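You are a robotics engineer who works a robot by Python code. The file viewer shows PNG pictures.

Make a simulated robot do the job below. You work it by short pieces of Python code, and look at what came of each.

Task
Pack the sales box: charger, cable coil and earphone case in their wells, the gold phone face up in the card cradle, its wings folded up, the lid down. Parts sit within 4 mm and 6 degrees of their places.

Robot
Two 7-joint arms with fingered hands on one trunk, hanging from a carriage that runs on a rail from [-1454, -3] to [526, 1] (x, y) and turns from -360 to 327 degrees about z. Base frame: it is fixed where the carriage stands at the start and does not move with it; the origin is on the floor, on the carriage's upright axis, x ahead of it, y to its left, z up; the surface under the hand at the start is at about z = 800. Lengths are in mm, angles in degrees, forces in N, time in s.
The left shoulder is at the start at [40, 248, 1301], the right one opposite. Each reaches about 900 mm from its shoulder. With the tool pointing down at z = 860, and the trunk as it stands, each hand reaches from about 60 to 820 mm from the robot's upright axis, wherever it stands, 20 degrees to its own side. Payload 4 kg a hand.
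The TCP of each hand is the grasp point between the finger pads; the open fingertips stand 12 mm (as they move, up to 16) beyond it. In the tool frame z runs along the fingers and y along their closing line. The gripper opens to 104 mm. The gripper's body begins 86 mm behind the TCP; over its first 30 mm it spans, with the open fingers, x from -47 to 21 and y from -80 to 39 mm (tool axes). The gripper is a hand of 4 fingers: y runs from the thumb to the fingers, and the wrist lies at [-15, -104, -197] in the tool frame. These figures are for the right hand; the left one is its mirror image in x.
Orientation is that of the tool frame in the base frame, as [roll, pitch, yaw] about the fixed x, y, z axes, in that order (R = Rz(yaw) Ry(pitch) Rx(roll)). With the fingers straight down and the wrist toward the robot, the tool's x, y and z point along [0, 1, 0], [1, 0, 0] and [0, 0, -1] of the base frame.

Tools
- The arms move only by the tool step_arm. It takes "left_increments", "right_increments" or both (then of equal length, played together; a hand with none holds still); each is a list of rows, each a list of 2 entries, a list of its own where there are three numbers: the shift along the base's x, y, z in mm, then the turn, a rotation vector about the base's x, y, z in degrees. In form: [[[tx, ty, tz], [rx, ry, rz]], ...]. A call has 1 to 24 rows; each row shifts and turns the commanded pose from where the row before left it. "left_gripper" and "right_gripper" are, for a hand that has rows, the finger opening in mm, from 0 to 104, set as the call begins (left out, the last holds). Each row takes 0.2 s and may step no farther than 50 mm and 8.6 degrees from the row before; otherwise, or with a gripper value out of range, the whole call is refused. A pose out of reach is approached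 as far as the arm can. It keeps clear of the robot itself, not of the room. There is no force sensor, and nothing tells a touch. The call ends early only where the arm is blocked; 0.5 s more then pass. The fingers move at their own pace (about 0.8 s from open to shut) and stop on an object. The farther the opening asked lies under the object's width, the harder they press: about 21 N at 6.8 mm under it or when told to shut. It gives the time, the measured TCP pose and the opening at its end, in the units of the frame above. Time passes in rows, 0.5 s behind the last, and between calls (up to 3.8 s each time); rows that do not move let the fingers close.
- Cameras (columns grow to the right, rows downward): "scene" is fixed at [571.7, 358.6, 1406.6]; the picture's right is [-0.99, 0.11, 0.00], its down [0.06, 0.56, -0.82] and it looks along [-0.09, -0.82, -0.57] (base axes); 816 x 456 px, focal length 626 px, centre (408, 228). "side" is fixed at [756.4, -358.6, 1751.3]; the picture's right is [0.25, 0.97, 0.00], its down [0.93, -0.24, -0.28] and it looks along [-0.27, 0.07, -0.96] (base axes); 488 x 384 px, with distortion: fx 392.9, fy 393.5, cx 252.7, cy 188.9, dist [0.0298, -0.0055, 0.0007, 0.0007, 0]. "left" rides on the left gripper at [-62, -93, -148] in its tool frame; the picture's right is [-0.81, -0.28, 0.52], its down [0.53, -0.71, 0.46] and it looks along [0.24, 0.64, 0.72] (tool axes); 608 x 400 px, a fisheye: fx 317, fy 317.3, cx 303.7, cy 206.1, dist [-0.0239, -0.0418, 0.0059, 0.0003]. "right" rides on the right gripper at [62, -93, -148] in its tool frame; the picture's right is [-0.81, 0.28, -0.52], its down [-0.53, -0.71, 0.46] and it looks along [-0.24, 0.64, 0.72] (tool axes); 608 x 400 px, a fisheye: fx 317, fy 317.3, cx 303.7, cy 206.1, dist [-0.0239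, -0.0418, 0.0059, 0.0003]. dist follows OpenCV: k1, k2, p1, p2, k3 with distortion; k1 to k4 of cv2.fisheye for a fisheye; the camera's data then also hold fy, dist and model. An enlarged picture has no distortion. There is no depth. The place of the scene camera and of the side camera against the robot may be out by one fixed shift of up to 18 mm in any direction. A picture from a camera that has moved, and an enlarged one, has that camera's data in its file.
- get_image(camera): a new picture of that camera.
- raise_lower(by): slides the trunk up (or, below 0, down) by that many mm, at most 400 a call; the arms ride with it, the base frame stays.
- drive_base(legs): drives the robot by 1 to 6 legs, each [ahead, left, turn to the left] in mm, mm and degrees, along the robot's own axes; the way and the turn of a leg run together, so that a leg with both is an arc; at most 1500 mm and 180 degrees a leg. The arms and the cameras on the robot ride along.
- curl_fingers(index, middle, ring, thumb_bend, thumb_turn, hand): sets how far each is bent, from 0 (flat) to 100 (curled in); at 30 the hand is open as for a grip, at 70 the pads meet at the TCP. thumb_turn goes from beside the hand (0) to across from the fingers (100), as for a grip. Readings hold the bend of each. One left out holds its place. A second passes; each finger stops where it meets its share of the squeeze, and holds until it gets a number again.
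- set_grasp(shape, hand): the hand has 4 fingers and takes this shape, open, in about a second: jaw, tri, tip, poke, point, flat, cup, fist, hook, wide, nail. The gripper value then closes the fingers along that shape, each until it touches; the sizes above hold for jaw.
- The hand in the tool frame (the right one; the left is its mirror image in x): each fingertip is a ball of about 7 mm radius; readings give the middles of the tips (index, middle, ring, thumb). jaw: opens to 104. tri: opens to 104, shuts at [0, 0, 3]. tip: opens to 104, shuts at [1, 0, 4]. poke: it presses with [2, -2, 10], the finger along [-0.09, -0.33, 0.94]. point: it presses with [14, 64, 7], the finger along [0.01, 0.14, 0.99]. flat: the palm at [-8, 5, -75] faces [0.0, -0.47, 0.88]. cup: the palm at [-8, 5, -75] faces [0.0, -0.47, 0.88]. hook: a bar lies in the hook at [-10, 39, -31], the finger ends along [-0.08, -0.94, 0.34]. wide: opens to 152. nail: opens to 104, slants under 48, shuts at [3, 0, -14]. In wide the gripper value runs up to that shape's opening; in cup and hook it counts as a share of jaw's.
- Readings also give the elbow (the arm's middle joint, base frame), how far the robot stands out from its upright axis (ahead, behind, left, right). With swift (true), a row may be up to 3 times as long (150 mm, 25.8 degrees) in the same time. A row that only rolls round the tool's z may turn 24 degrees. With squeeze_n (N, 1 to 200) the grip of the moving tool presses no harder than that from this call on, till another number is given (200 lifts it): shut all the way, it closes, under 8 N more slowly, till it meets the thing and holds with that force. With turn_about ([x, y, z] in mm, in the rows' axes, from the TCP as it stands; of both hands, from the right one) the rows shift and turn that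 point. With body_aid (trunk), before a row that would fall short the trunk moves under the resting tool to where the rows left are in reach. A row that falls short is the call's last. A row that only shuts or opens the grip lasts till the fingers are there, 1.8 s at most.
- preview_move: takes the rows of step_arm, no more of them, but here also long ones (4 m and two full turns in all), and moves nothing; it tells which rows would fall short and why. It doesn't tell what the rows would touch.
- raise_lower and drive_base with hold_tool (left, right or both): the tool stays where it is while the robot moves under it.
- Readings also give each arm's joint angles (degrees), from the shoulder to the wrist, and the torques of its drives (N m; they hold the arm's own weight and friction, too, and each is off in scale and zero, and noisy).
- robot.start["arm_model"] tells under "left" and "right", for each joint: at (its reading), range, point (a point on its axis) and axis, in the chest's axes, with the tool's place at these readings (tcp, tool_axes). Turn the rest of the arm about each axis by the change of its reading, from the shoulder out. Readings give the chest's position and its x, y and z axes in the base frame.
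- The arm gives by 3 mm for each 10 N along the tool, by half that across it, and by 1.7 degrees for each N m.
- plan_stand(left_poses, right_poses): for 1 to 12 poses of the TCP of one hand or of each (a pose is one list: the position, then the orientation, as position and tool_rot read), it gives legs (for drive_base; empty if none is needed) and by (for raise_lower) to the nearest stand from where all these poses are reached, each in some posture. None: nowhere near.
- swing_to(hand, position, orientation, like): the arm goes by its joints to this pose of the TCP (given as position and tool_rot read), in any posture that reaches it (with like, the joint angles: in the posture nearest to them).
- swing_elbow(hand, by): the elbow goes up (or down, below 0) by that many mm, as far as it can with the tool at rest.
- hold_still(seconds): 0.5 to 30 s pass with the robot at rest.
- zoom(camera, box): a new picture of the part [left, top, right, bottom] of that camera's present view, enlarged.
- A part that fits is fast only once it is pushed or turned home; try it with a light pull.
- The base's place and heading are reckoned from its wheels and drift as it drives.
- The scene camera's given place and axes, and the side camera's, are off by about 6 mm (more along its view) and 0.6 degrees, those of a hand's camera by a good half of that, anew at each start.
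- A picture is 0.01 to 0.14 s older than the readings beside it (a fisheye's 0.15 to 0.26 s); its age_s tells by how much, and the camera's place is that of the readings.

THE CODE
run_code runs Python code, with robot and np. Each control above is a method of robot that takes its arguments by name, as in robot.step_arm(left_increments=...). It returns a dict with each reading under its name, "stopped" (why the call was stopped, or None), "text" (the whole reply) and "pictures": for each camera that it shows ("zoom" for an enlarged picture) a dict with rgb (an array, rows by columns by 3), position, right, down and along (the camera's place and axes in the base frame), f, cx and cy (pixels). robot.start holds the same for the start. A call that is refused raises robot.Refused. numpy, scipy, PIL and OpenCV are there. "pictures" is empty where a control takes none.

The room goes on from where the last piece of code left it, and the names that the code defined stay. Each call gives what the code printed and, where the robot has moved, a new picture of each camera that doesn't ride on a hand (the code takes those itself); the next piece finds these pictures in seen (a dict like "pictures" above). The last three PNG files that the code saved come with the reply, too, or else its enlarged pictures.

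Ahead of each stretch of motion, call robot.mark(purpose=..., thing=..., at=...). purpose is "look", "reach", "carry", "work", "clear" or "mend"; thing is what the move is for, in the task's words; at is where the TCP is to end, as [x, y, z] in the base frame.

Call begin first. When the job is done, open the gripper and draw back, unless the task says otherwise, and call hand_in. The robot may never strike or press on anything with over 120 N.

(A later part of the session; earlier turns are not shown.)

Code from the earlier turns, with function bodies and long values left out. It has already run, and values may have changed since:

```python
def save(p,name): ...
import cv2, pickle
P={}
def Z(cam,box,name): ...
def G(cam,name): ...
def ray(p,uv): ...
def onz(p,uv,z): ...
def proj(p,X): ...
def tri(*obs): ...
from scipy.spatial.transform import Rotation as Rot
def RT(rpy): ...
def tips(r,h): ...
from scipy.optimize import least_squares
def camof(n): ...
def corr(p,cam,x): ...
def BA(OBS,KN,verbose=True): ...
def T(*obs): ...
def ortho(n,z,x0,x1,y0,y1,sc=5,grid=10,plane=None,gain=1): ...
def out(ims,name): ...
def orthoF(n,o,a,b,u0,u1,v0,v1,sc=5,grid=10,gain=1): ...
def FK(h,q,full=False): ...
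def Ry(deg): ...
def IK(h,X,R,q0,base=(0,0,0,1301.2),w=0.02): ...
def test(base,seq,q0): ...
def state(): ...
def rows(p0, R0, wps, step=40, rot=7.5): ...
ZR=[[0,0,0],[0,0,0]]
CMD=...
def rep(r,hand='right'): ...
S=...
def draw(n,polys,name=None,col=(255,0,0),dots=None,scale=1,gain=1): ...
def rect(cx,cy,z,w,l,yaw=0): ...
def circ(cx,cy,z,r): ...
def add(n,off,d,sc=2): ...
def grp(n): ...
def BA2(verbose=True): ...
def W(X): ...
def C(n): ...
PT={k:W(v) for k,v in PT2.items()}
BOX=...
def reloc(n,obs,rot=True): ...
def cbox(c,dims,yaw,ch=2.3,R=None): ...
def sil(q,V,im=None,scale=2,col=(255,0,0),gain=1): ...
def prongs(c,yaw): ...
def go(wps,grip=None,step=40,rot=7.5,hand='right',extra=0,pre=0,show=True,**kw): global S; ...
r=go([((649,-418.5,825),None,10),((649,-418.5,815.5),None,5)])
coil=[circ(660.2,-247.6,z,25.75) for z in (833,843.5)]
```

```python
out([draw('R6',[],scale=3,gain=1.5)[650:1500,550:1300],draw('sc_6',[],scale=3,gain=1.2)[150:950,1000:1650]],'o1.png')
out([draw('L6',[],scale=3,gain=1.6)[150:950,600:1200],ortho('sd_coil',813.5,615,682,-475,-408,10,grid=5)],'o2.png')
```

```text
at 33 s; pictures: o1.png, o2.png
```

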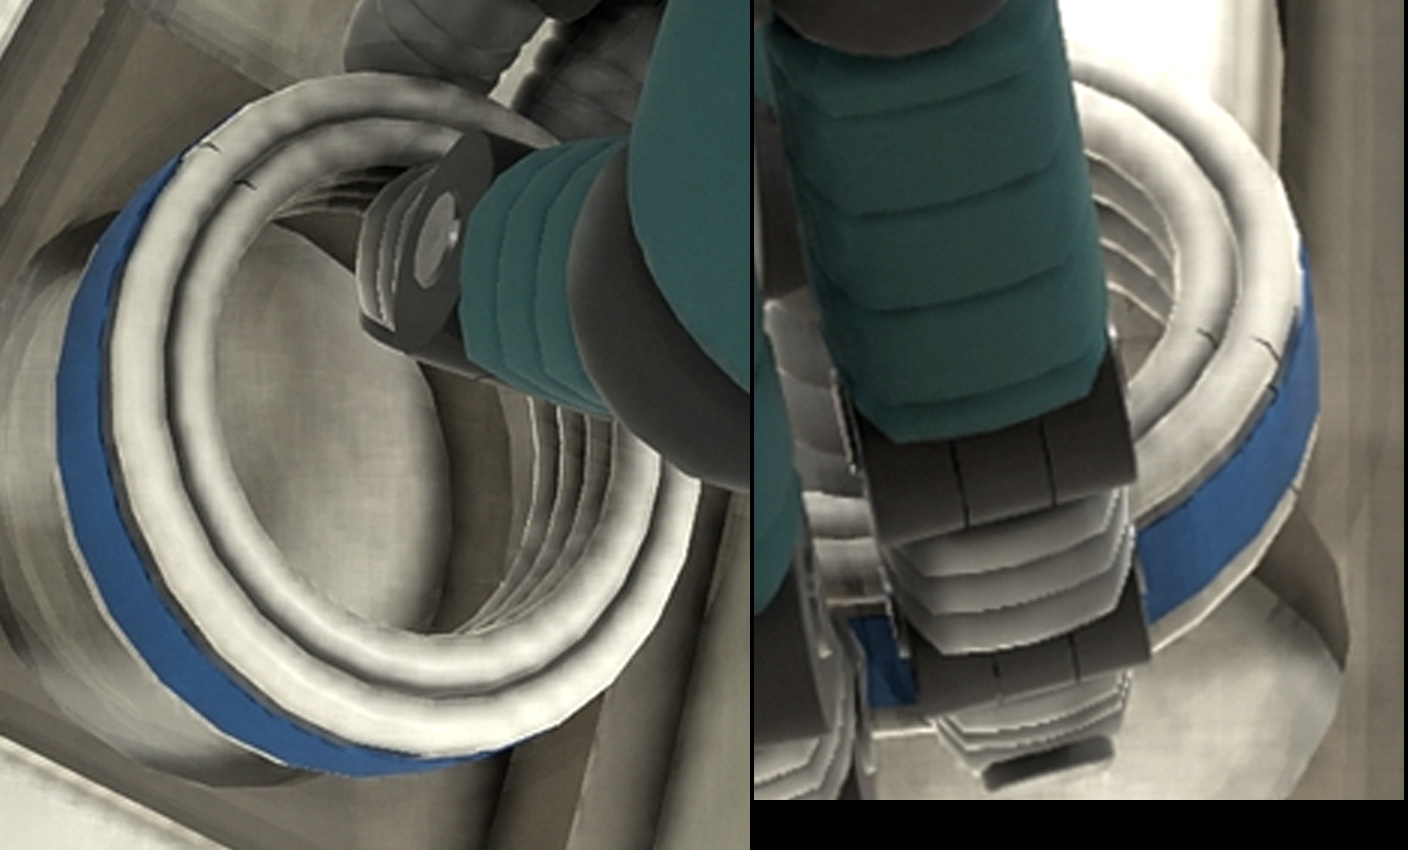

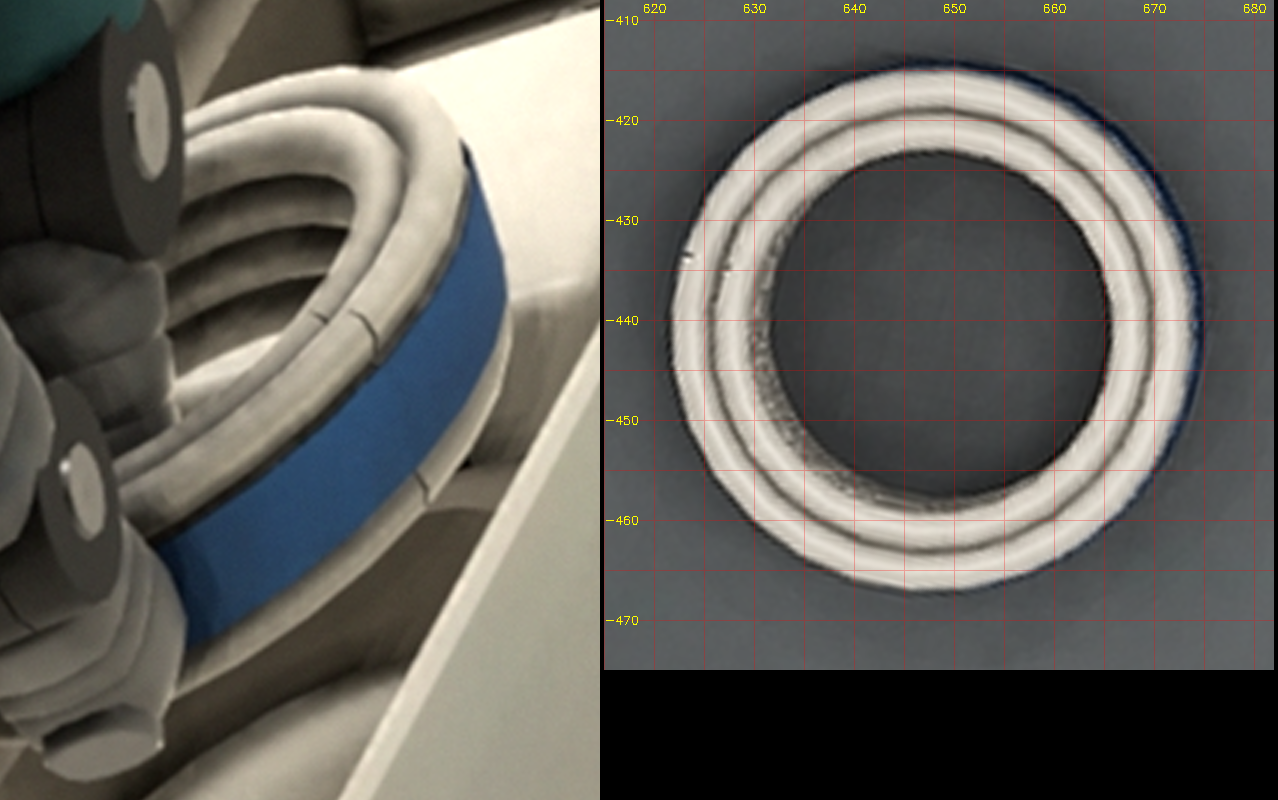

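```python
def cv_(pts,off,sc,dx=0): return [((x-dx+off[0]+.5)/sc-.5,(y+off[1]+.5)/sc-.5) for x,y in pts]
def fitcircle(obs,r,c0):
    def f(x):
        n=np.array([np.tan(np.radians(x[3])),np.tan(np.radians(x[4])),1]); n/=np.linalg.norm(n); e=[]
        for q,pts in obs:
            for uv in pts:
                o,d=ray(q,uv); X=o+d*((x[:3]-o)@n)/(d@n); e.append(np.linalg.norm(X-x[:3])-r)
        return np.array(e)
    o=least_squares(f,list(c0)+[0,0]); print(o.x,np.std(o.fun)); return o.x
gR=cv_([(168,350),(172,290),(190,232),(230,175),(290,135),(360,117),(420,122),(172,420),(195,495),(232,565),(290,635),(360,682),(440,698),(520,678),(590,630),(635,560),(655,500),(660,460)],(550,650),3)
gS=cv_([(1080,82),(1150,118),(1205,175),(1238,250),(1236,305),(1205,365),(1140,440)],(1000,150),3,754)
gL=cv_([(190,138),(260,113),(320,106),(375,125),(403,165),(396,220),(352,295),(290,365),(200,445)],(600,150),3)
qL=reloc('L6',[('C',(274,401)),(np.array([617,-171.1,800.3]),(343,575)),(np.array([703.3,-171.2,800.3]),(42,592))])
fitcircle([(C('R6'),gR),(C('sc_6'),gS)],22,(660,-247,845))
x=fitcircle([(C('R6'),gR),(C('sc_6'),gS),(qL,gL)],22,(660,-247,845))
```

```text
reloc [ 1.5  -0.79 -2.41  0.06  0.26  0.02] [-0.8 -0.1 -1.8 -1.1  3.2  1.5]
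[ 660.53 -249.09  850.15   -2.4     3.98] 0.5759430615912083
[ 660.52 -249.09  850.46   -0.99    1.79] 0.6082952708917586
at 33 s; pictures: none, as the robot has not moved
```

```python
for a,b,c_ in [((208,145),(1265,345),(362,316)),((244,184),(1208,333),(320,317))]:
    print(tri((C('R6'),cv_([a],(550,650),3)[0]),(C('sc_6'),cv_([b],(1000,150),3,754)[0]),(qL,cv_([c_],(600,150),3)[0])))
def coilV(c,rx=0,ry=0):
    a=np.linspace(0,2*np.pi,48,endpoint=False); b=np.linspace(0,2*np.pi,16,endpoint=False); V=[]
    for z in(-5.7,5.7):
        for t in b: V.append(np.stack([(24+2*np.cos(t))*np.cos(a),(24+2*np.cos(t))*np.sin(a),0*a+z+2*np.sin(t)],1))
    return np.concatenate(V)@Rot.from_euler('xy',[rx,ry],degrees=True).as_matrix().T+c
def fitsil(obs,fn,x0,sig):
    def f(x):
        V=fn(x); e=[]
        for q,pts in obs:
            hl=cv2.convexHull(proj(q,V).astype(np.float32)); sc=np.linalg.norm(V.mean(0)-q['position'])/q['f']
            e+=[cv2.pointPolygonTest(hl,(float(u),float(v)),True)*sc for u,v in pts]
        return np.concatenate([e,(x-x0)/np.array(sig)*0.3])
    x0=np.array(x0,float)
    o=least_squares(lambda d:f(x0+d-1),np.ones(len(x0)),diff_step=0.05); print(x0+o.x-1,o.fun.round(1)); return x0+o.x-1
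sR=cv_([(380,72),(270,92),(180,152),(80,275),(55,400),(65,530),(130,648),(220,738),(380,776),(540,735),(650,615),(697,510)],(550,650),3)
sS=cv_([(1075,58),(1180,82),(1265,160),(1320,340),(1310,450),(1260,570),(1160,645),(900,728)],(1000,150),3,754)
sL=cv_([(200,108),(340,66),(420,85),(468,155),(510,320),(490,420),(420,515),(300,617),(190,688)],(600,150),3)
x=fitsil([(C('R6'),sR),(C('sc_6'),sS),(qL,sL)],lambda x:coilV(x[:3],x[3],x[4]),[660.5,-248.5,841,0,0],[10,10,10,20,20])
V=coilV(x[:3],x[3],x[4])
out([sil('R6',V,scale=2,gain=1.5)[430:1000,360:880],sil('sc_6',V,scale=2)[100:650,650:1100],sil(qL,V,scale=2,gain=1.5)[100:650,400:800]],'o1.png')
out(sil('sc_coil',coilV([647.9,-440.8,807.8]),scale=2)[520:900,600:1050],'o2.png')
```

```text
(array([ 636.1, -240.9,  850.6]), [0.9, 0.9, 0.5])
(array([ 639.9, -242.3,  850.7]), [0.9, 1.0, 0.3])
[ 660.34 -249.28  843.5    -1.52   -1.81] [ 0.1  0.4  0.4  0.7  1.3  0.7  0.7 -0.3 -0.7 -1.2 -0.1 -0.9  1.7  0.1 -0.4 -1.6 -1.1 -1.8 -1.1 -0.7  0.4 -0.7 -0.6 -0.3 -0.3 -0.4  0.2  0.8  0.4
 -0.  -0.   0.1 -0.  -0. ]
at 33 s; pictures: o1.png, o2.png
```

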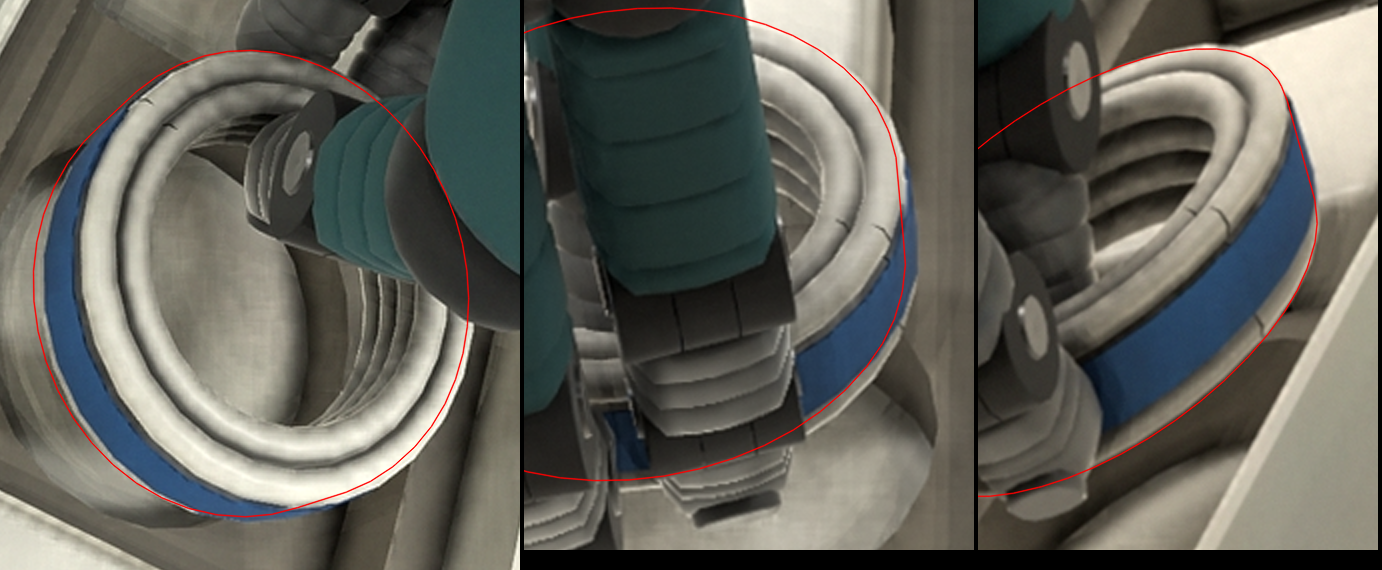

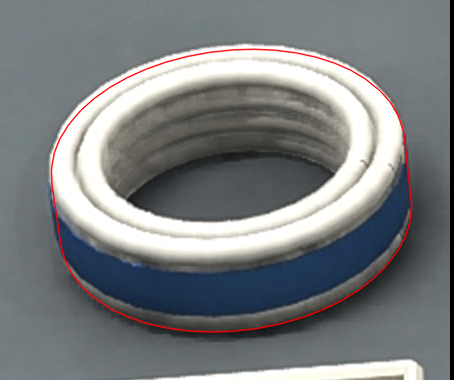

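```python
def Rx(d): return Rot.from_euler('x',d,degrees=True).as_matrix()
Rc=Rx(6)@Ry(90)
go([((661.9,-224.4,838),Rc,5),((661.9,-224.4,827.5),None,4)])
Z('right',[170,150,400,380],'R6');Z('scene',[245,300,325,370],'sc_6');Z('left',[320,0,420,80],'L6')
V=coilV([660.2,-247.6,822.3],3)
out([sil('R6',V,draw('R6',BOX,scale=2,gain=1.5))[330:1100,260:880],sil('sc_6',V,draw('sc_6',BOX,scale=2))[100:800,550:1150]],'o1.png')
```

```text
t 34.5 stopped None pos [662.0, -225.0, 828.0] err [ 0.1 -0.6  0.5] [ 0.1 -0.1 -0.1] open 0.4 bend [69.0, 70.0, 100.0, 68.0, 100.0]
  tips [[9.2, 6.1, 4.6], [-7.7, 7.0, 4.1], [-25.0, -5.0, -65.7], [-0.5, -10.3, 2.9]] q [11.0, 58.4, -40.2, 104.1, 95.1, -56.2, -75.1] chest [285.3, 0.8, 1300.6]
at 35 s; pictures: scene, side, sc_6.png, L6.png, o1.png
```

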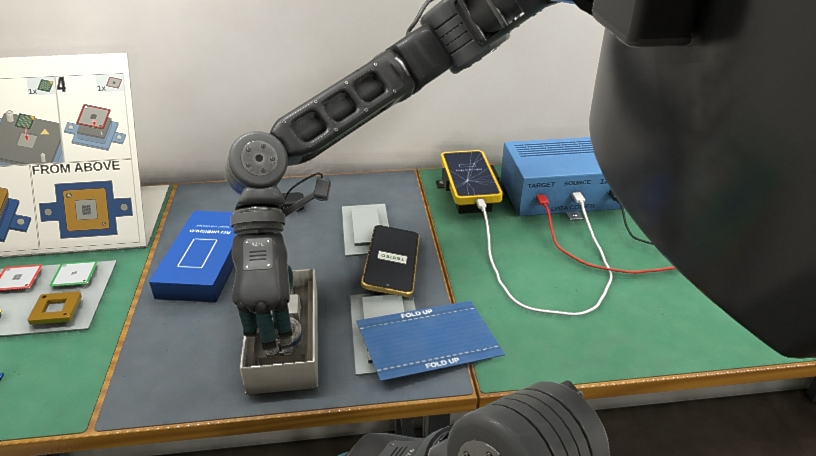

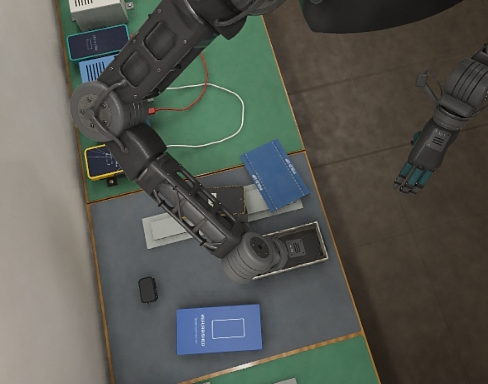

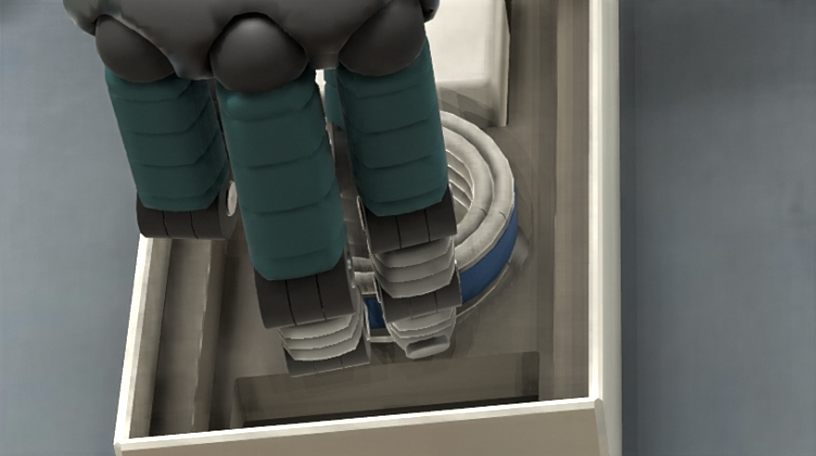

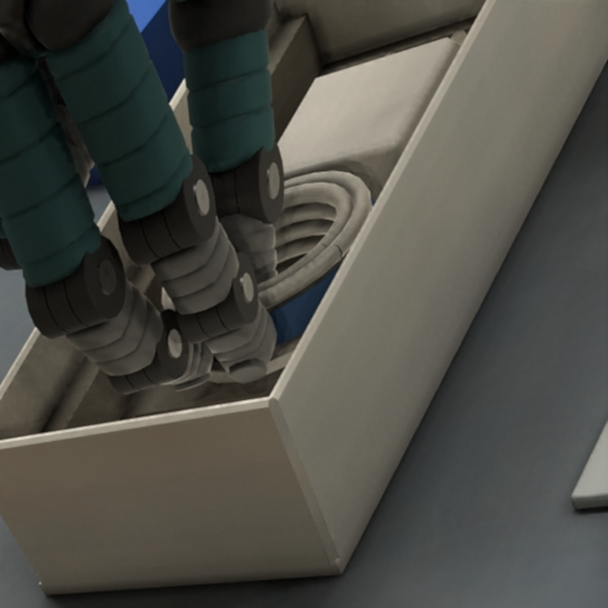

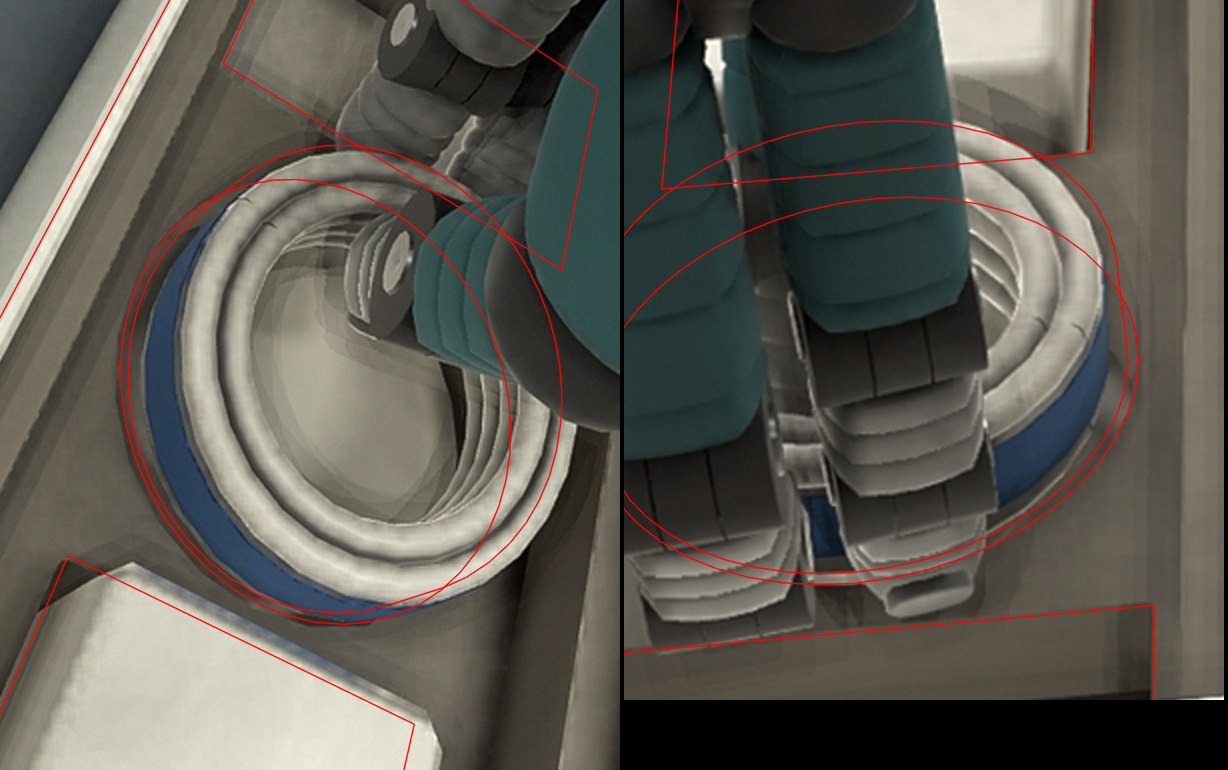

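```python
go([((660.2,-224.4,827.3),None,4)])
robot.mark(purpose='clear',thing='cable coil',at=[660.2,-224.4,827.3])
go([],grip=22,extra=2)
Z('right',[170,150,400,380],'R6');Z('scene',[245,300,325,370],'sc_6')
V=coilV([660.2,-247.6,812.3],0)
out([sil('R6',V,draw('R6',BOX,scale=2,gain=1.5))[330:1100,260:880],sil('sc_6',V,draw('sc_6',BOX,scale=2))[100:800,550:1150]],'o1.png')
```

```text
t 35.2 stopped None pos [659.5, -225.7, 827.4] err [-0.7 -1.3  0.1] [-0.  -0.1 -0.1] open 0.3 bend [69.0, 70.0, 100.0, 68.0, 100.0]
  tips [[9.2, 6.1, 4.6], [-7.7, 7.0, 4.1], [-25.0, -5.0, -65.7], [-0.5, -10.3, 2.9]] q [10.6, 58.8, -40.1, 104.4, 95.1, -55.9, -75.2] chest [285.3, 0.8, 1300.6]
t 36.6 stopped None pos [660.5, -224.7, 828.1] err [ 0.3 -0.3  0.8] [-0.  -0.1 -0.1] open 20.8 bend [61.0, 62.0, 95.0, 62.0, 100.0]
  tips [[9.1, 18.0, 5.3], [-8.0, 18.6, 4.1], [-24.9, -7.1, -55.6], [0.3, -18.8, 3.6]] q [10.6, 58.7, -40.2, 104.4, 95.0, -55.9, -75.1] chest [285.3, 0.8, 1300.6]
at 37 s; pictures: scene, side, R6.png, sc_6.png, o1.png
```

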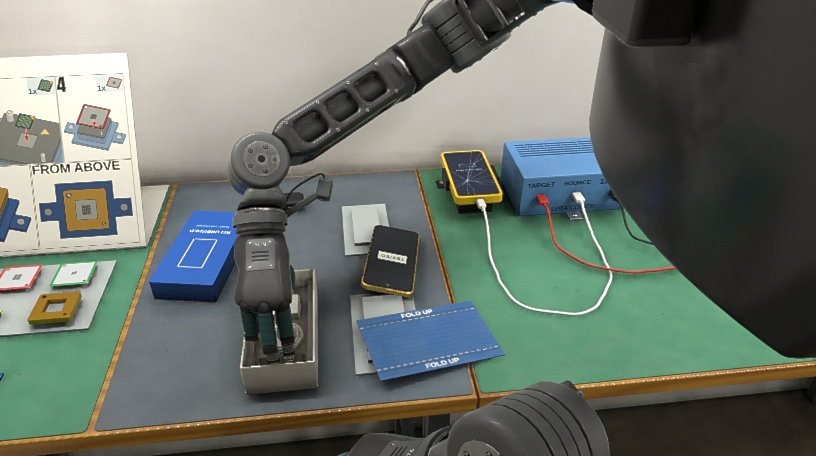

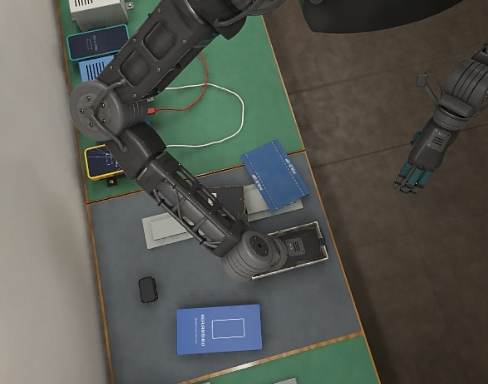

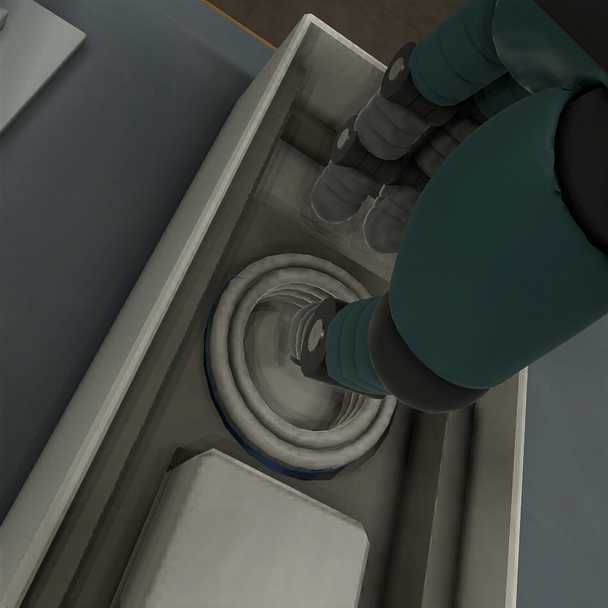

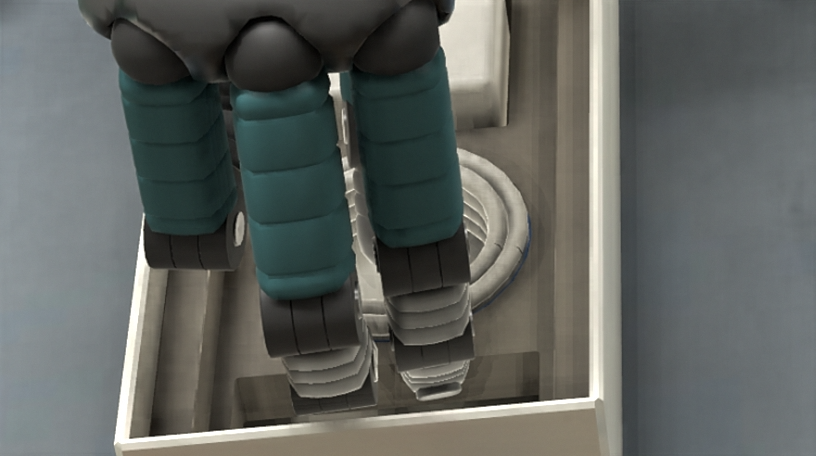

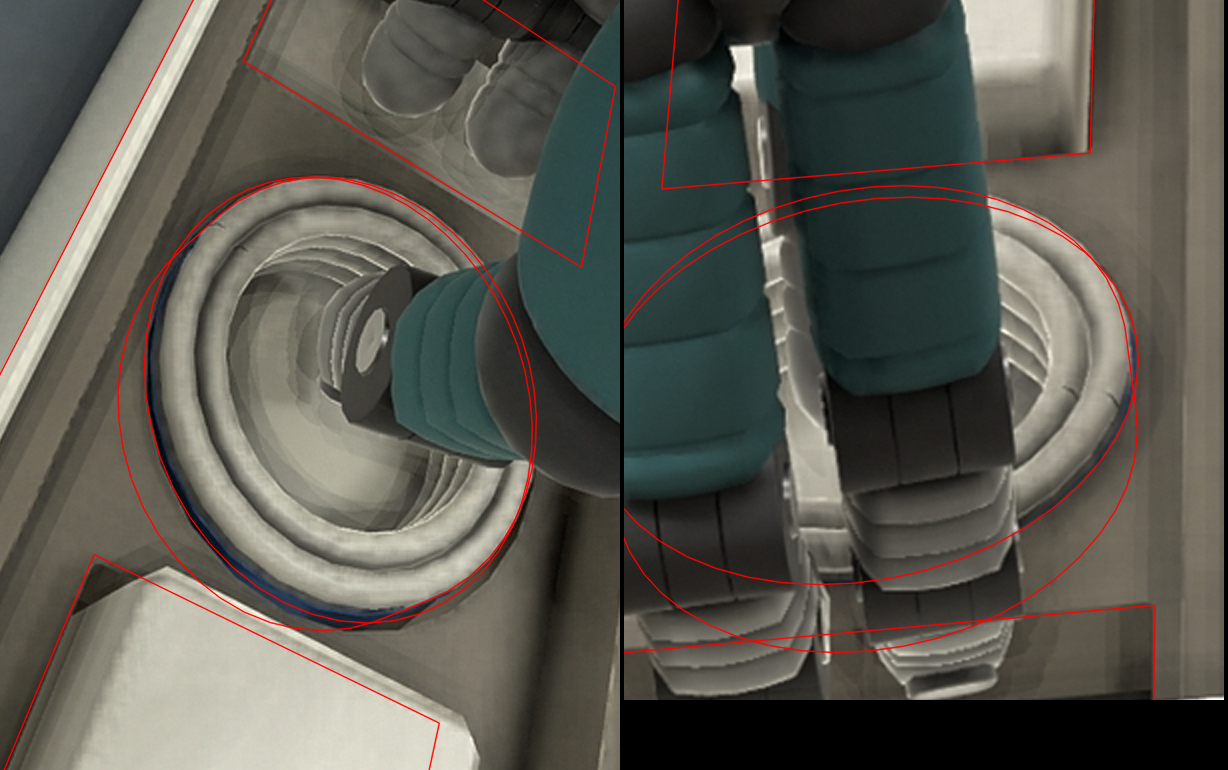

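```python
def intool(n,uv,x,pos,R,q=None):
    o,d=ray(C(n) if q is None else q,uv); o=R.T@(o-pos); d=R.T@d; return (o+d*(x-o[0])/d[0]).round(1)
pos=np.array([663.0,-294.0,828.5]); R=Ry(90)
print('index mid pin',intool('R4',(399,64),16.5,pos,R),'distal',intool('R4',(346,131),16.5,pos,R),'thumb pin',intool('R4',(306,372),8,pos,R))
pos=np.array([660.5,-295.2,849.3])
q=reloc('L4',[('C',(264,366)),('D',(45,404)),(np.array([617,-171.1,800.3]),(315,491)),(np.array([703.3,-171.2,800.3]),(102,505))])
print('L4 index mid',intool('L4',(274,37),16.5,pos,R,q),'distal',intool('L4',(305,108),16.5,pos,R,q),'middle mid',intool('L4',(202,92),-2,pos,R,q),'distal',intool('L4',(249,157),-2,pos,R,q))
pos=np.array([813.3,-283.2,897.3]); R=Ry(112.5)
print('open 60: index distal',intool('R2_ch',(397,23),16.5,pos,R),'thumb',intool('R2_ch',(302,445),8,pos,R))
# case outline
def caseV(c,yaw=0,R=None,L=55.6,Wd=33.6,H=22,r=9,ch=2.6):
    V=[]
    for z,ins in((-H/2,ch),(-H/2+ch,0),(H/2-ch,0),(H/2,ch)):
        for sx,sy,a0 in((1,1,0),(-1,1,90),(-1,-1,180),(1,-1,270)):
            for a in np.radians(a0+np.linspace(0,90,5)):
                V.append([sx*(L/2-r)+(r-ins)*np.cos(a),sy*(Wd/2-r)+(r-ins)*np.sin(a),z])
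    R=Rot.from_euler('z',yaw,degrees=True).as_matrix() if R is None else R
    return np.array(V)@R.T+np.array(c)
Z('scene',[262,183,312,221],'sc_case');Z('side',[125,268,175,312],'sd_case')
V=caseV([666.2,-583.5,811])
out([sil('sc_case',V,scale=1,gain=1.6),sil('sd_case',V,scale=1,gain=1.6)],'o1.png')
out(ortho('sd_case',821.5,630,702,-610,-555,10,grid=5,gain=1.6),'o2.png')
```

```text
index mid pin [ 16.5  41.8 -28.2] distal [16.5 30.8 -6.8] thumb pin [  8.  -38.5 -16. ]
reloc [-0.48  0.71 -1.93  0.07  0.06 -0.02] [ 1.1  1.3 -1.6 -0.4 -1.  -0.7  1.8  0. ]
L4 index mid [ 16.5  29.3 -33. ] distal [16.5 24.6 -9.6] middle mid [ -2.   43.7 -32.4] distal [-2.  32.5 -4.8]
open 60: index distal [16.5 46.1 -8.6] thumb [  8.  -44.4 -15.9]
at 37 s; pictures: sd_case.png, o1.png, o2.png
```

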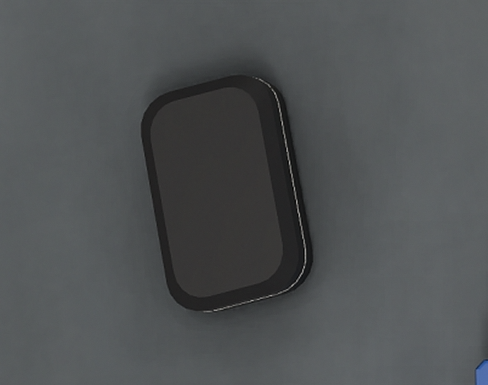

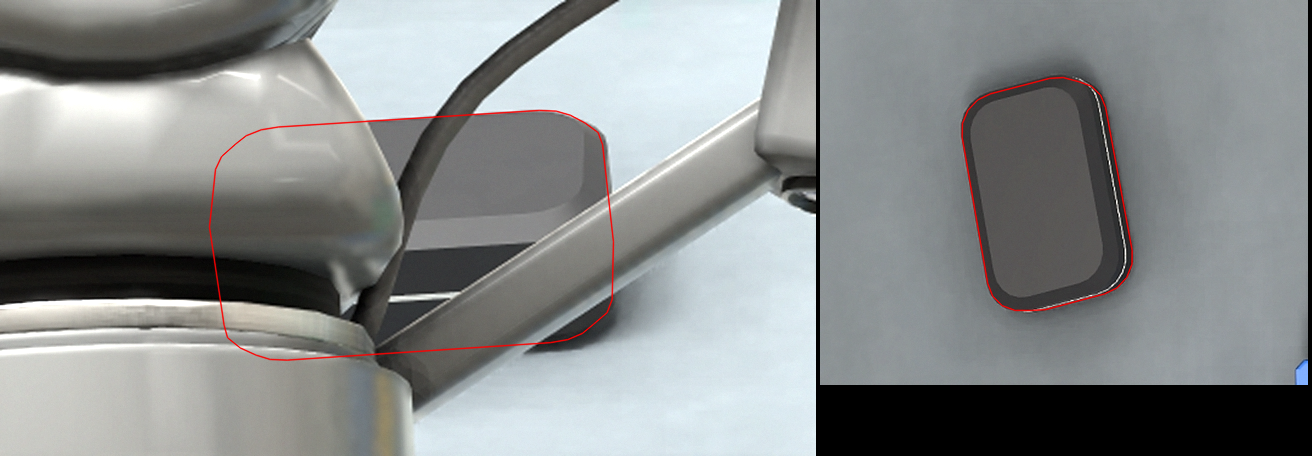

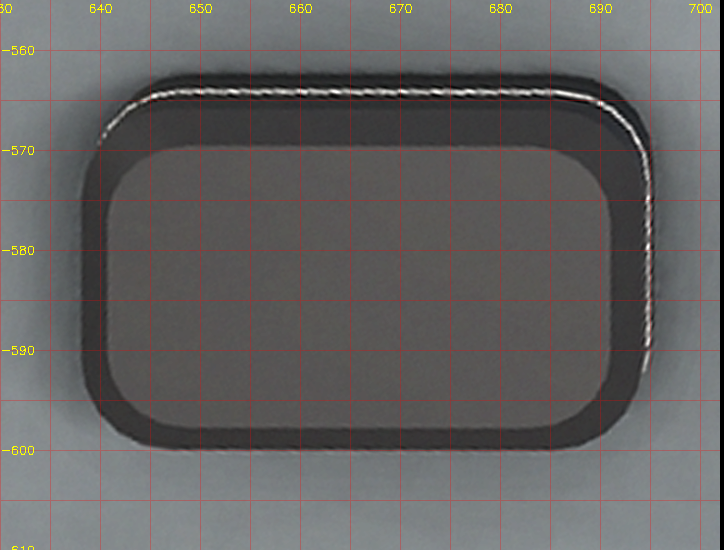

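```python
P['sc_0']=robot.start['pictures']['scene'];P['sd_0']=robot.start['pictures']['side']
print('table back edge',[onz(C('sc_0'),uv,800).round(0) for uv in [(180,184),(300,177),(415,170)]],[onz(C('sd_0'),uv,800).round(0) for uv in [(86,204),(97,290),(112,380)]])
print(onz(C('L_ph'),(253,327),800),onz(C('L_ph'),(607,326),800))
Z('side',[0,100,200,384],'sd_w');Z('scene',[100,0,500,228],'sc_w')
out([draw('R0',[],scale=2,gain=1.5)],'o1.png')
print(S['right_elbow'],S['stands out'])
```

```text
table back edge [array([ 868., -690.,  800.]), array([ 647., -688.,  800.]), array([ 428., -688.,  800.])] [array([ 426., -696.,  800.]), array([ 635., -699.,  800.]), array([ 830., -694.,  800.])]
[ 884.33 -687.72  800.  ] [ 534.17 -693.47  800.  ]
[379.8, -514.7, 1124.3] [439.0, 94.0, 521.0, 597.0]
at 37 s; pictures: sd_w.png, sc_w.png, o1.png
```

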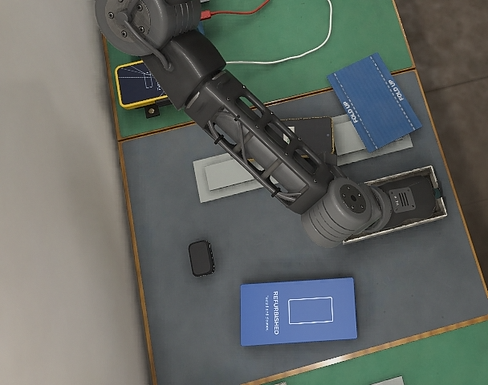

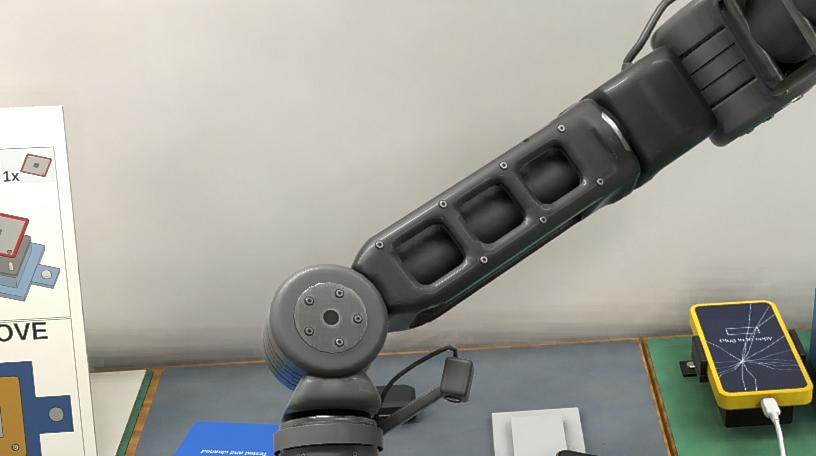

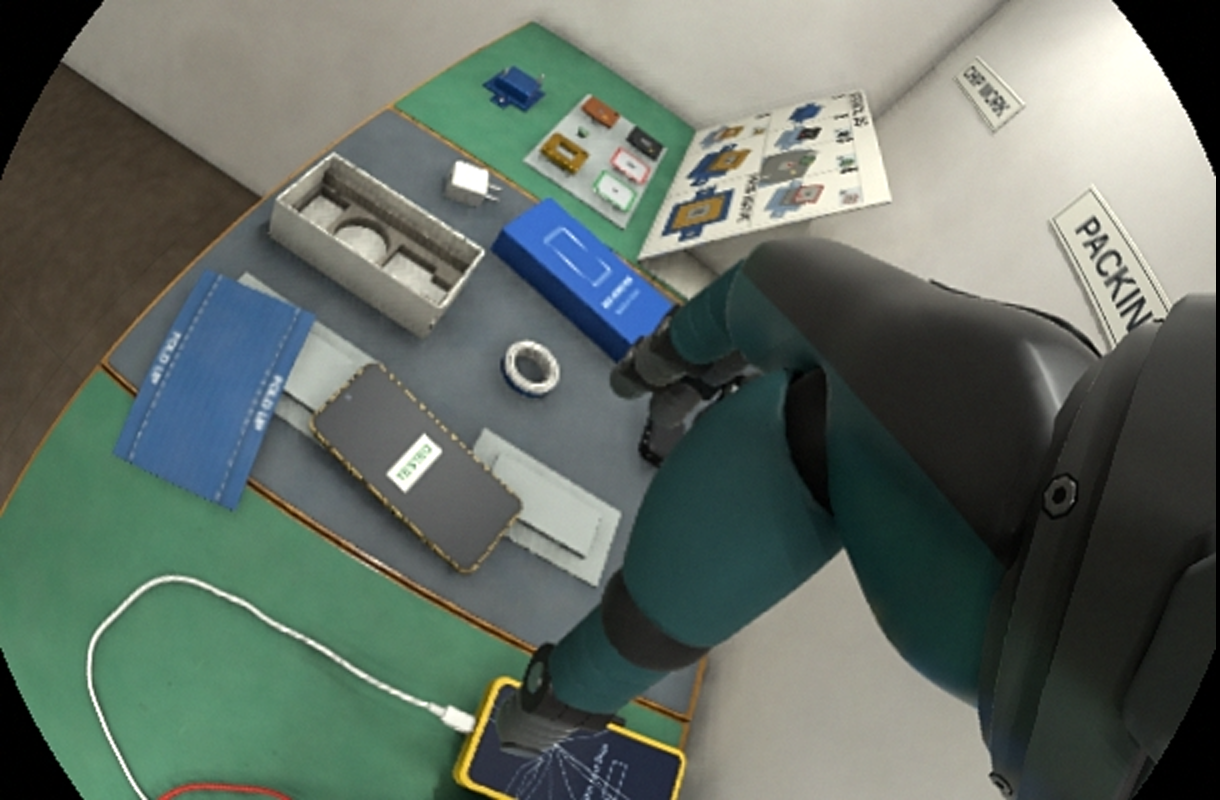

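```python
for a,b in [((975,58),(514,61)),((1026,104),(560,116)),((993,131),(535,132)),((955,78),(502,74))]:
    print(T(('R0',((a[0]+.5)/2-.5,(a[1]+.5)/2-.5)),('R1',b)))
out([draw('R0',[],scale=6,gain=1.3)[120:450,2820:3150],draw('R1',[],scale=6,gain=1.3)[320:850,2960:3420]],'o1.png')
q=np.array(S['right_joint angles']); X,Rt,pts=FK('right',q,True); print([ (Rt.T@(p-X)).round(0) for p in pts[4:]])
```

```text
(array([1255.7, -709.7, 1254.5]), [3.0, 3.0])
(array([ 975.7, -695.3, 1260.8]), [2.4, 2.4])
(array([ 988. , -699.5, 1202.8]), [0.9, 0.9])
(array([1235.8, -705.6, 1204.8]), [0.6, 0.6])
[array([ 176., -226., -274.]), array([ -15., -104., -197.]), array([ -15.,  -71., -153.])]
at 37 s; pictures: o1.png
```

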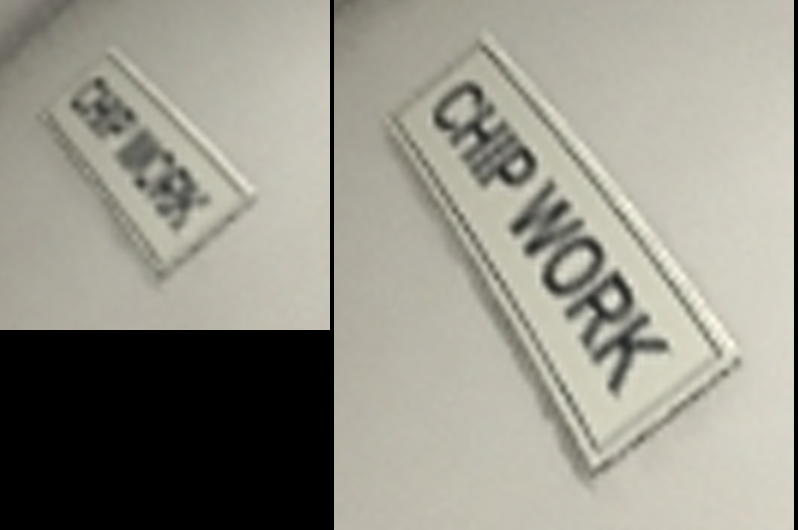

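```python
w1=[((660.2,-224.4,850),Rc,23),((660.2,-240,885),Ry(82),40),((663,-400,905),Ry(0),50),((665.9,-575,865),Ry(-88),50)]
r1=rows(*CMD['right'],w1,rot=8.5); print(len(r1))
print(robot.preview_move(right_increments=r1)['text'])
def big(wps):
    return rows(*CMD['right'],wps,step=2000,rot=100)
Rk=Rx(25)@Ry(-90)
w2=w1+[((665.9,-585,820.5),Ry(-90)),((665.9,-585,885),Ry(-90)),((660,-215,885),Rk),((660,-206,837),Rk)]
print(robot.preview_move(right_increments=big(w2))['text'])
b=(285.3,0.8,0,1300.6); q=np.array(S['right_joint angles'])
for X,R in [(w[0],w[1]) for w in w2]:
    q,e,el=IK('right',X,R,q,b); print(X,q.round(0),round(e,1),el.round(0))
c=np.array([PT[k] for k in ['c1','c2','c3','c4']]); cc=c.mean(0)
ca=c[0]+c[3]-c[1]-c[2]; ca/=np.linalg.norm(ca); cb=c[2]+c[3]-c[0]-c[1]; cb-=ca*(cb@ca); cb/=np.linalg.norm(cb); cn=np.cross(ca,cb);print(c,cc,ca,cb,cn)
Rm=np.stack([np.cross(-cb,-cn),-cb,-cn],1); Rp=np.stack([np.cross(cb,-cn),cb,-cn],1)
print(IK('right',cc,Rm,q,b)); print(IK('right',cc,Rp,[0,70,-45,124,85,-46,-76],b))
print(robot.preview_move(right_increments=big(w2+[((660,-206,900),Rk),(cc+[0,0,60],Rm),(cc,Rm)]))['text'])
```

```text
24
every row is in reach
right fingertips at the last pose, as now bent (base frame): [[676.0, -592.0, 861.0], [659.0, -592.0, 862.0], [641.0, -568.0, 922.0], [665.0, -555.0, 863.0]]
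every row is in reach
right fingertips at the last pose, as now bent (base frame): [[668.0, -220.0, 825.0], [651.0, -220.0, 826.0], [635.0, -223.0, 891.0], [659.0, -187.0, 842.0]]
(660.2, -224.4, 850) [ 11.  60. -38. 107.  95. -57. -73.] 0.0 [ 382. -520. 1131.]
(660.2, -240, 885) [ 10.  67. -36. 116.  88. -55. -56.] 0.0 [ 376. -538. 1162.]
(663, -400, 905) [ 24.  98. -66. 129.  21. -33.  76.] 0.0 [ 330. -573. 1320.]
(665.9, -575, 865) [ 26.  84. -61. 105.  39. -77. 126.] 0.0 [ 366. -567. 1252.]
(665.9, -585, 820.5) [ 22.  78. -59.  98.  36. -75. 127.] 0.0 [ 374. -560. 1222.]
(665.9, -585, 885) [ 24.  86. -56. 106.  41. -79. 125.] 0.0 [ 361. -569. 1263.]
(660, -215, 885) [ 37.  56. -66. 123.  49. -98. 152.] 0.0 [ 458. -501. 1144.]
(660, -206, 837) [ 30.  51. -64. 118.  42. -95. 149.] 0.0 [ 448. -483. 1112.]
[[ 563.84 -264.93  818.11]
 [ 398.72 -301.45  803.27]
 [ 375.64 -197.03  800.02]
 [ 540.04 -159.99  815.61]] [ 469.56 -230.85  809.25] [0.97 0.22 0.09] [-0.22  0.98 -0.03] [-0.09  0.01  1.  ]
(array([-40.57,  22.13, -33.27, 131.82, -43.47, -99.99, 116.01]), np.float64(0.004748657880350603), array([ 145.17, -354.13, 1050.76]))
(array([ -7.91,  80.67, -51.05, 129.86,  76.04, -32.26, -72.41]), np.float64(0.0029578719398794494), array([ 333.93, -563.82, 1222.47]))
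right hand would fall short: row 16, 17 (row 16: joint 4, 6, 7 at its end (1 is at the shoulder); short by 47.0 mm and 8.0 degrees; another posture of the arm reaches the last pose; with body_aid the robot looks for a place from which the rows are in reach)
right fingertips at the last pose, as now bent (base frame): [[482.0, -246.0, 806.0], [466.0, -250.0, 805.0], [438.0, -228.0, 863.0], [465.0, -212.0, 806.0]]
at 37 s; pictures: scene, side
```

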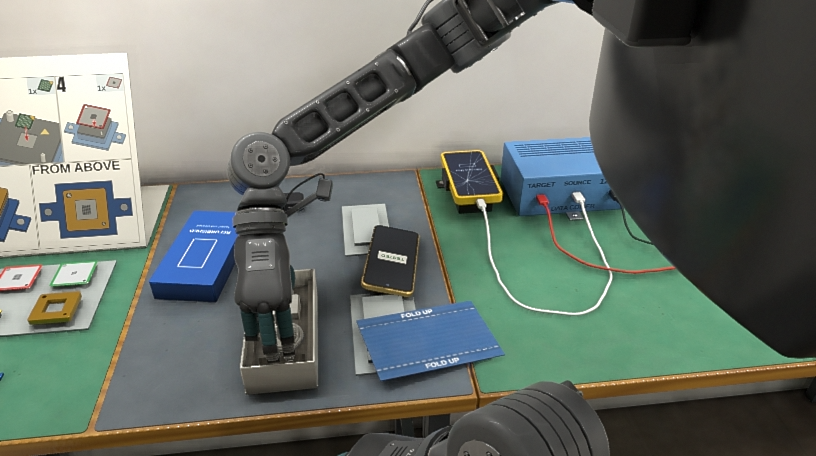

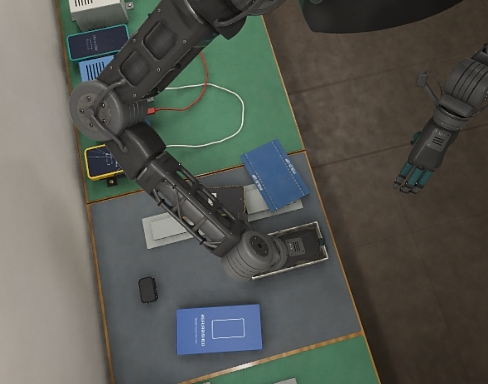

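```python
robot.mark(purpose='reach',thing='earphone case',at=[665.9,-585,820.5])
go(w1,rot=8.5)
Z('right',[170,150,400,380],'R7');Z('scene',[245,150,335,230],'sc_7')
V=caseV([665.9,-583.6,810.8],L=56,Wd=34,H=21.5,r=10,ch=2.8)
out([sil('R7',V,draw('R7',[],dots=tips(S,'right')[[0,1,3]],gain=1.5),scale=1),sil('sc_7',V,draw('sc_7',[],dots=tips(S,'right')[[0,1,3]]),scale=1)],'o1.png')
```

```text
t 41.9 stopped None pos [665.7, -573.2, 865.4] err [-0.2  1.8  0.4] [-0.2 -0.  -0.1] open 20.8 bend [61.0, 62.0, 95.0, 62.0, 100.0]
  tips [[9.1, 18.0, 5.3], [-8.0, 18.6, 4.1], [-24.8, -7.3, -54.4], [0.3, -18.8, 3.6]] q [13.7, 82.8, -47.5, 105.7, 37.4, -78.7, 125.1] chest [285.3, 0.8, 1300.6]
at 42 s; pictures: scene, side, R7.png, sc_7.png, o1.png
```

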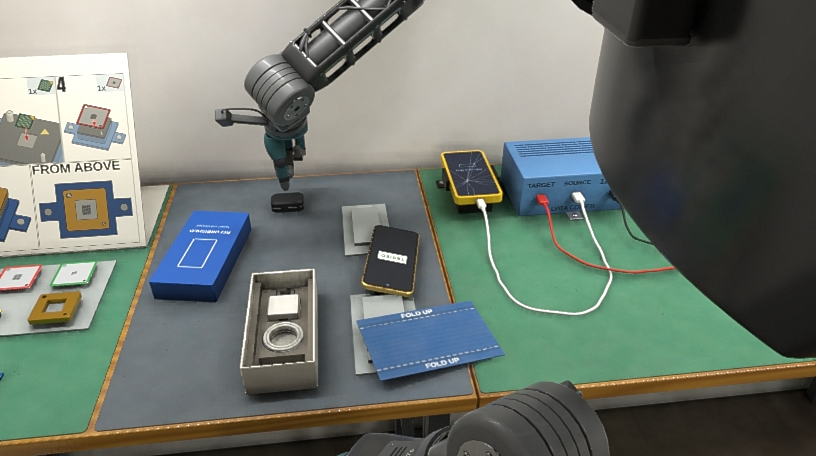

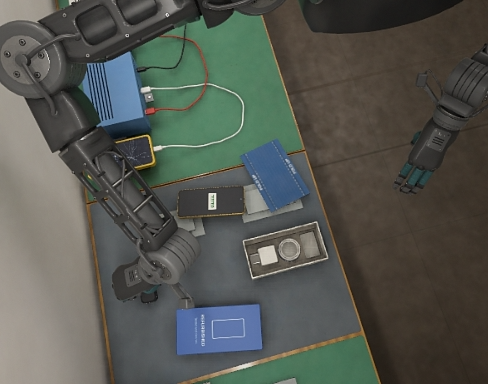

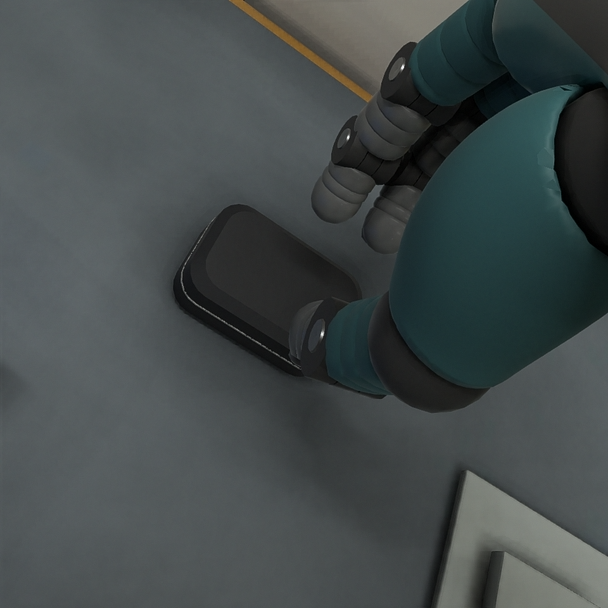

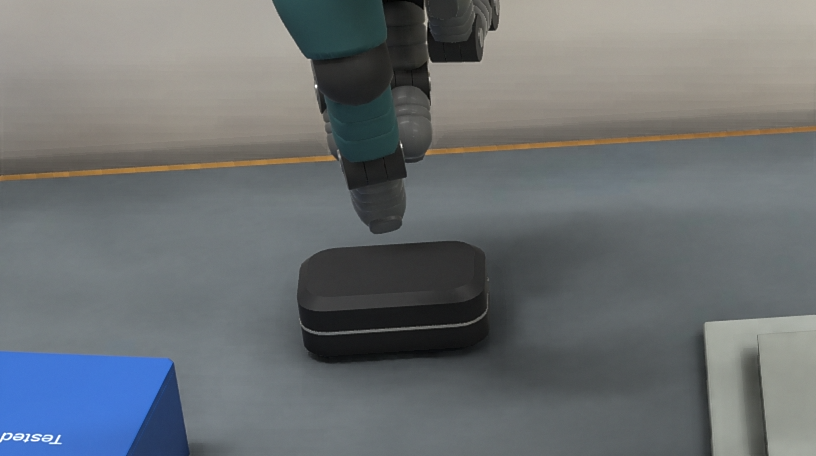

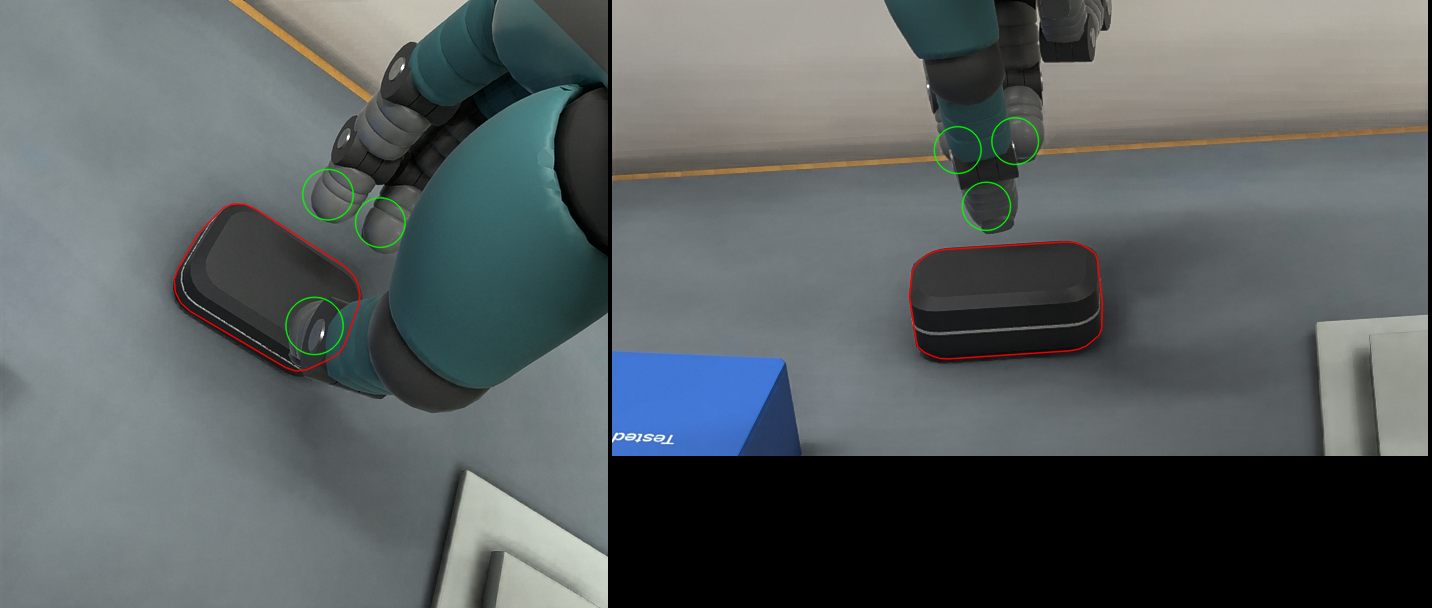

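```python
r=go([((665.9,-585.5,842),Ry(-90),9),((665.9,-585.5,820),None,8)],grip=56)
if r['right_position'][2]<823:
    go([],grip=0,extra=3,squeeze_n=8)
Z('right',[170,150,400,380],'R7');Z('scene',[245,150,335,230],'sc_7')
out([sil('R7',V,draw('R7',[],dots=tips(S,'right')[[0,1,3]],gain=1.5),scale=1),sil('sc_7',V,draw('sc_7',[],dots=tips(S,'right')[[0,1,3]]),scale=1)],'o1.png')
```

```text
t 43.5 stopped None pos [665.9, -585.1, 818.7] err [ 0.   0.4 -1.3] [-0.2 -0.  -0. ] open 54.7 bend [49.0, 49.0, 95.0, 49.0, 100.0]
  tips [[8.9, 34.9, 4.3], [-7.3, 35.5, 3.6], [-24.8, -7.3, -54.4], [-0.4, -36.7, 3.2]] q [13.0, 76.7, -48.5, 97.9, 34.1, -76.4, 125.1] chest [285.4, 0.7, 1300.6]
t 45.4 stopped None pos [665.5, -584.9, 820.9] err [-0.4  0.6  0.9] [-0.2  0.1  0. ] open 30.0 bend [60.0, 60.0, 98.0, 57.0, 100.0]
  tips [[9.1, 19.2, 3.7], [-9.5, 20.1, 2.3], [-25.0, -7.0, -60.5], [-0.4, -24.8, 3.3]] q [12.9, 76.8, -48.6, 98.0, 34.0, -76.4, 125.3] chest [285.3, 0.8, 1300.6]
at 45 s; pictures: scene, side, R7.png, sc_7.png, o1.png
```

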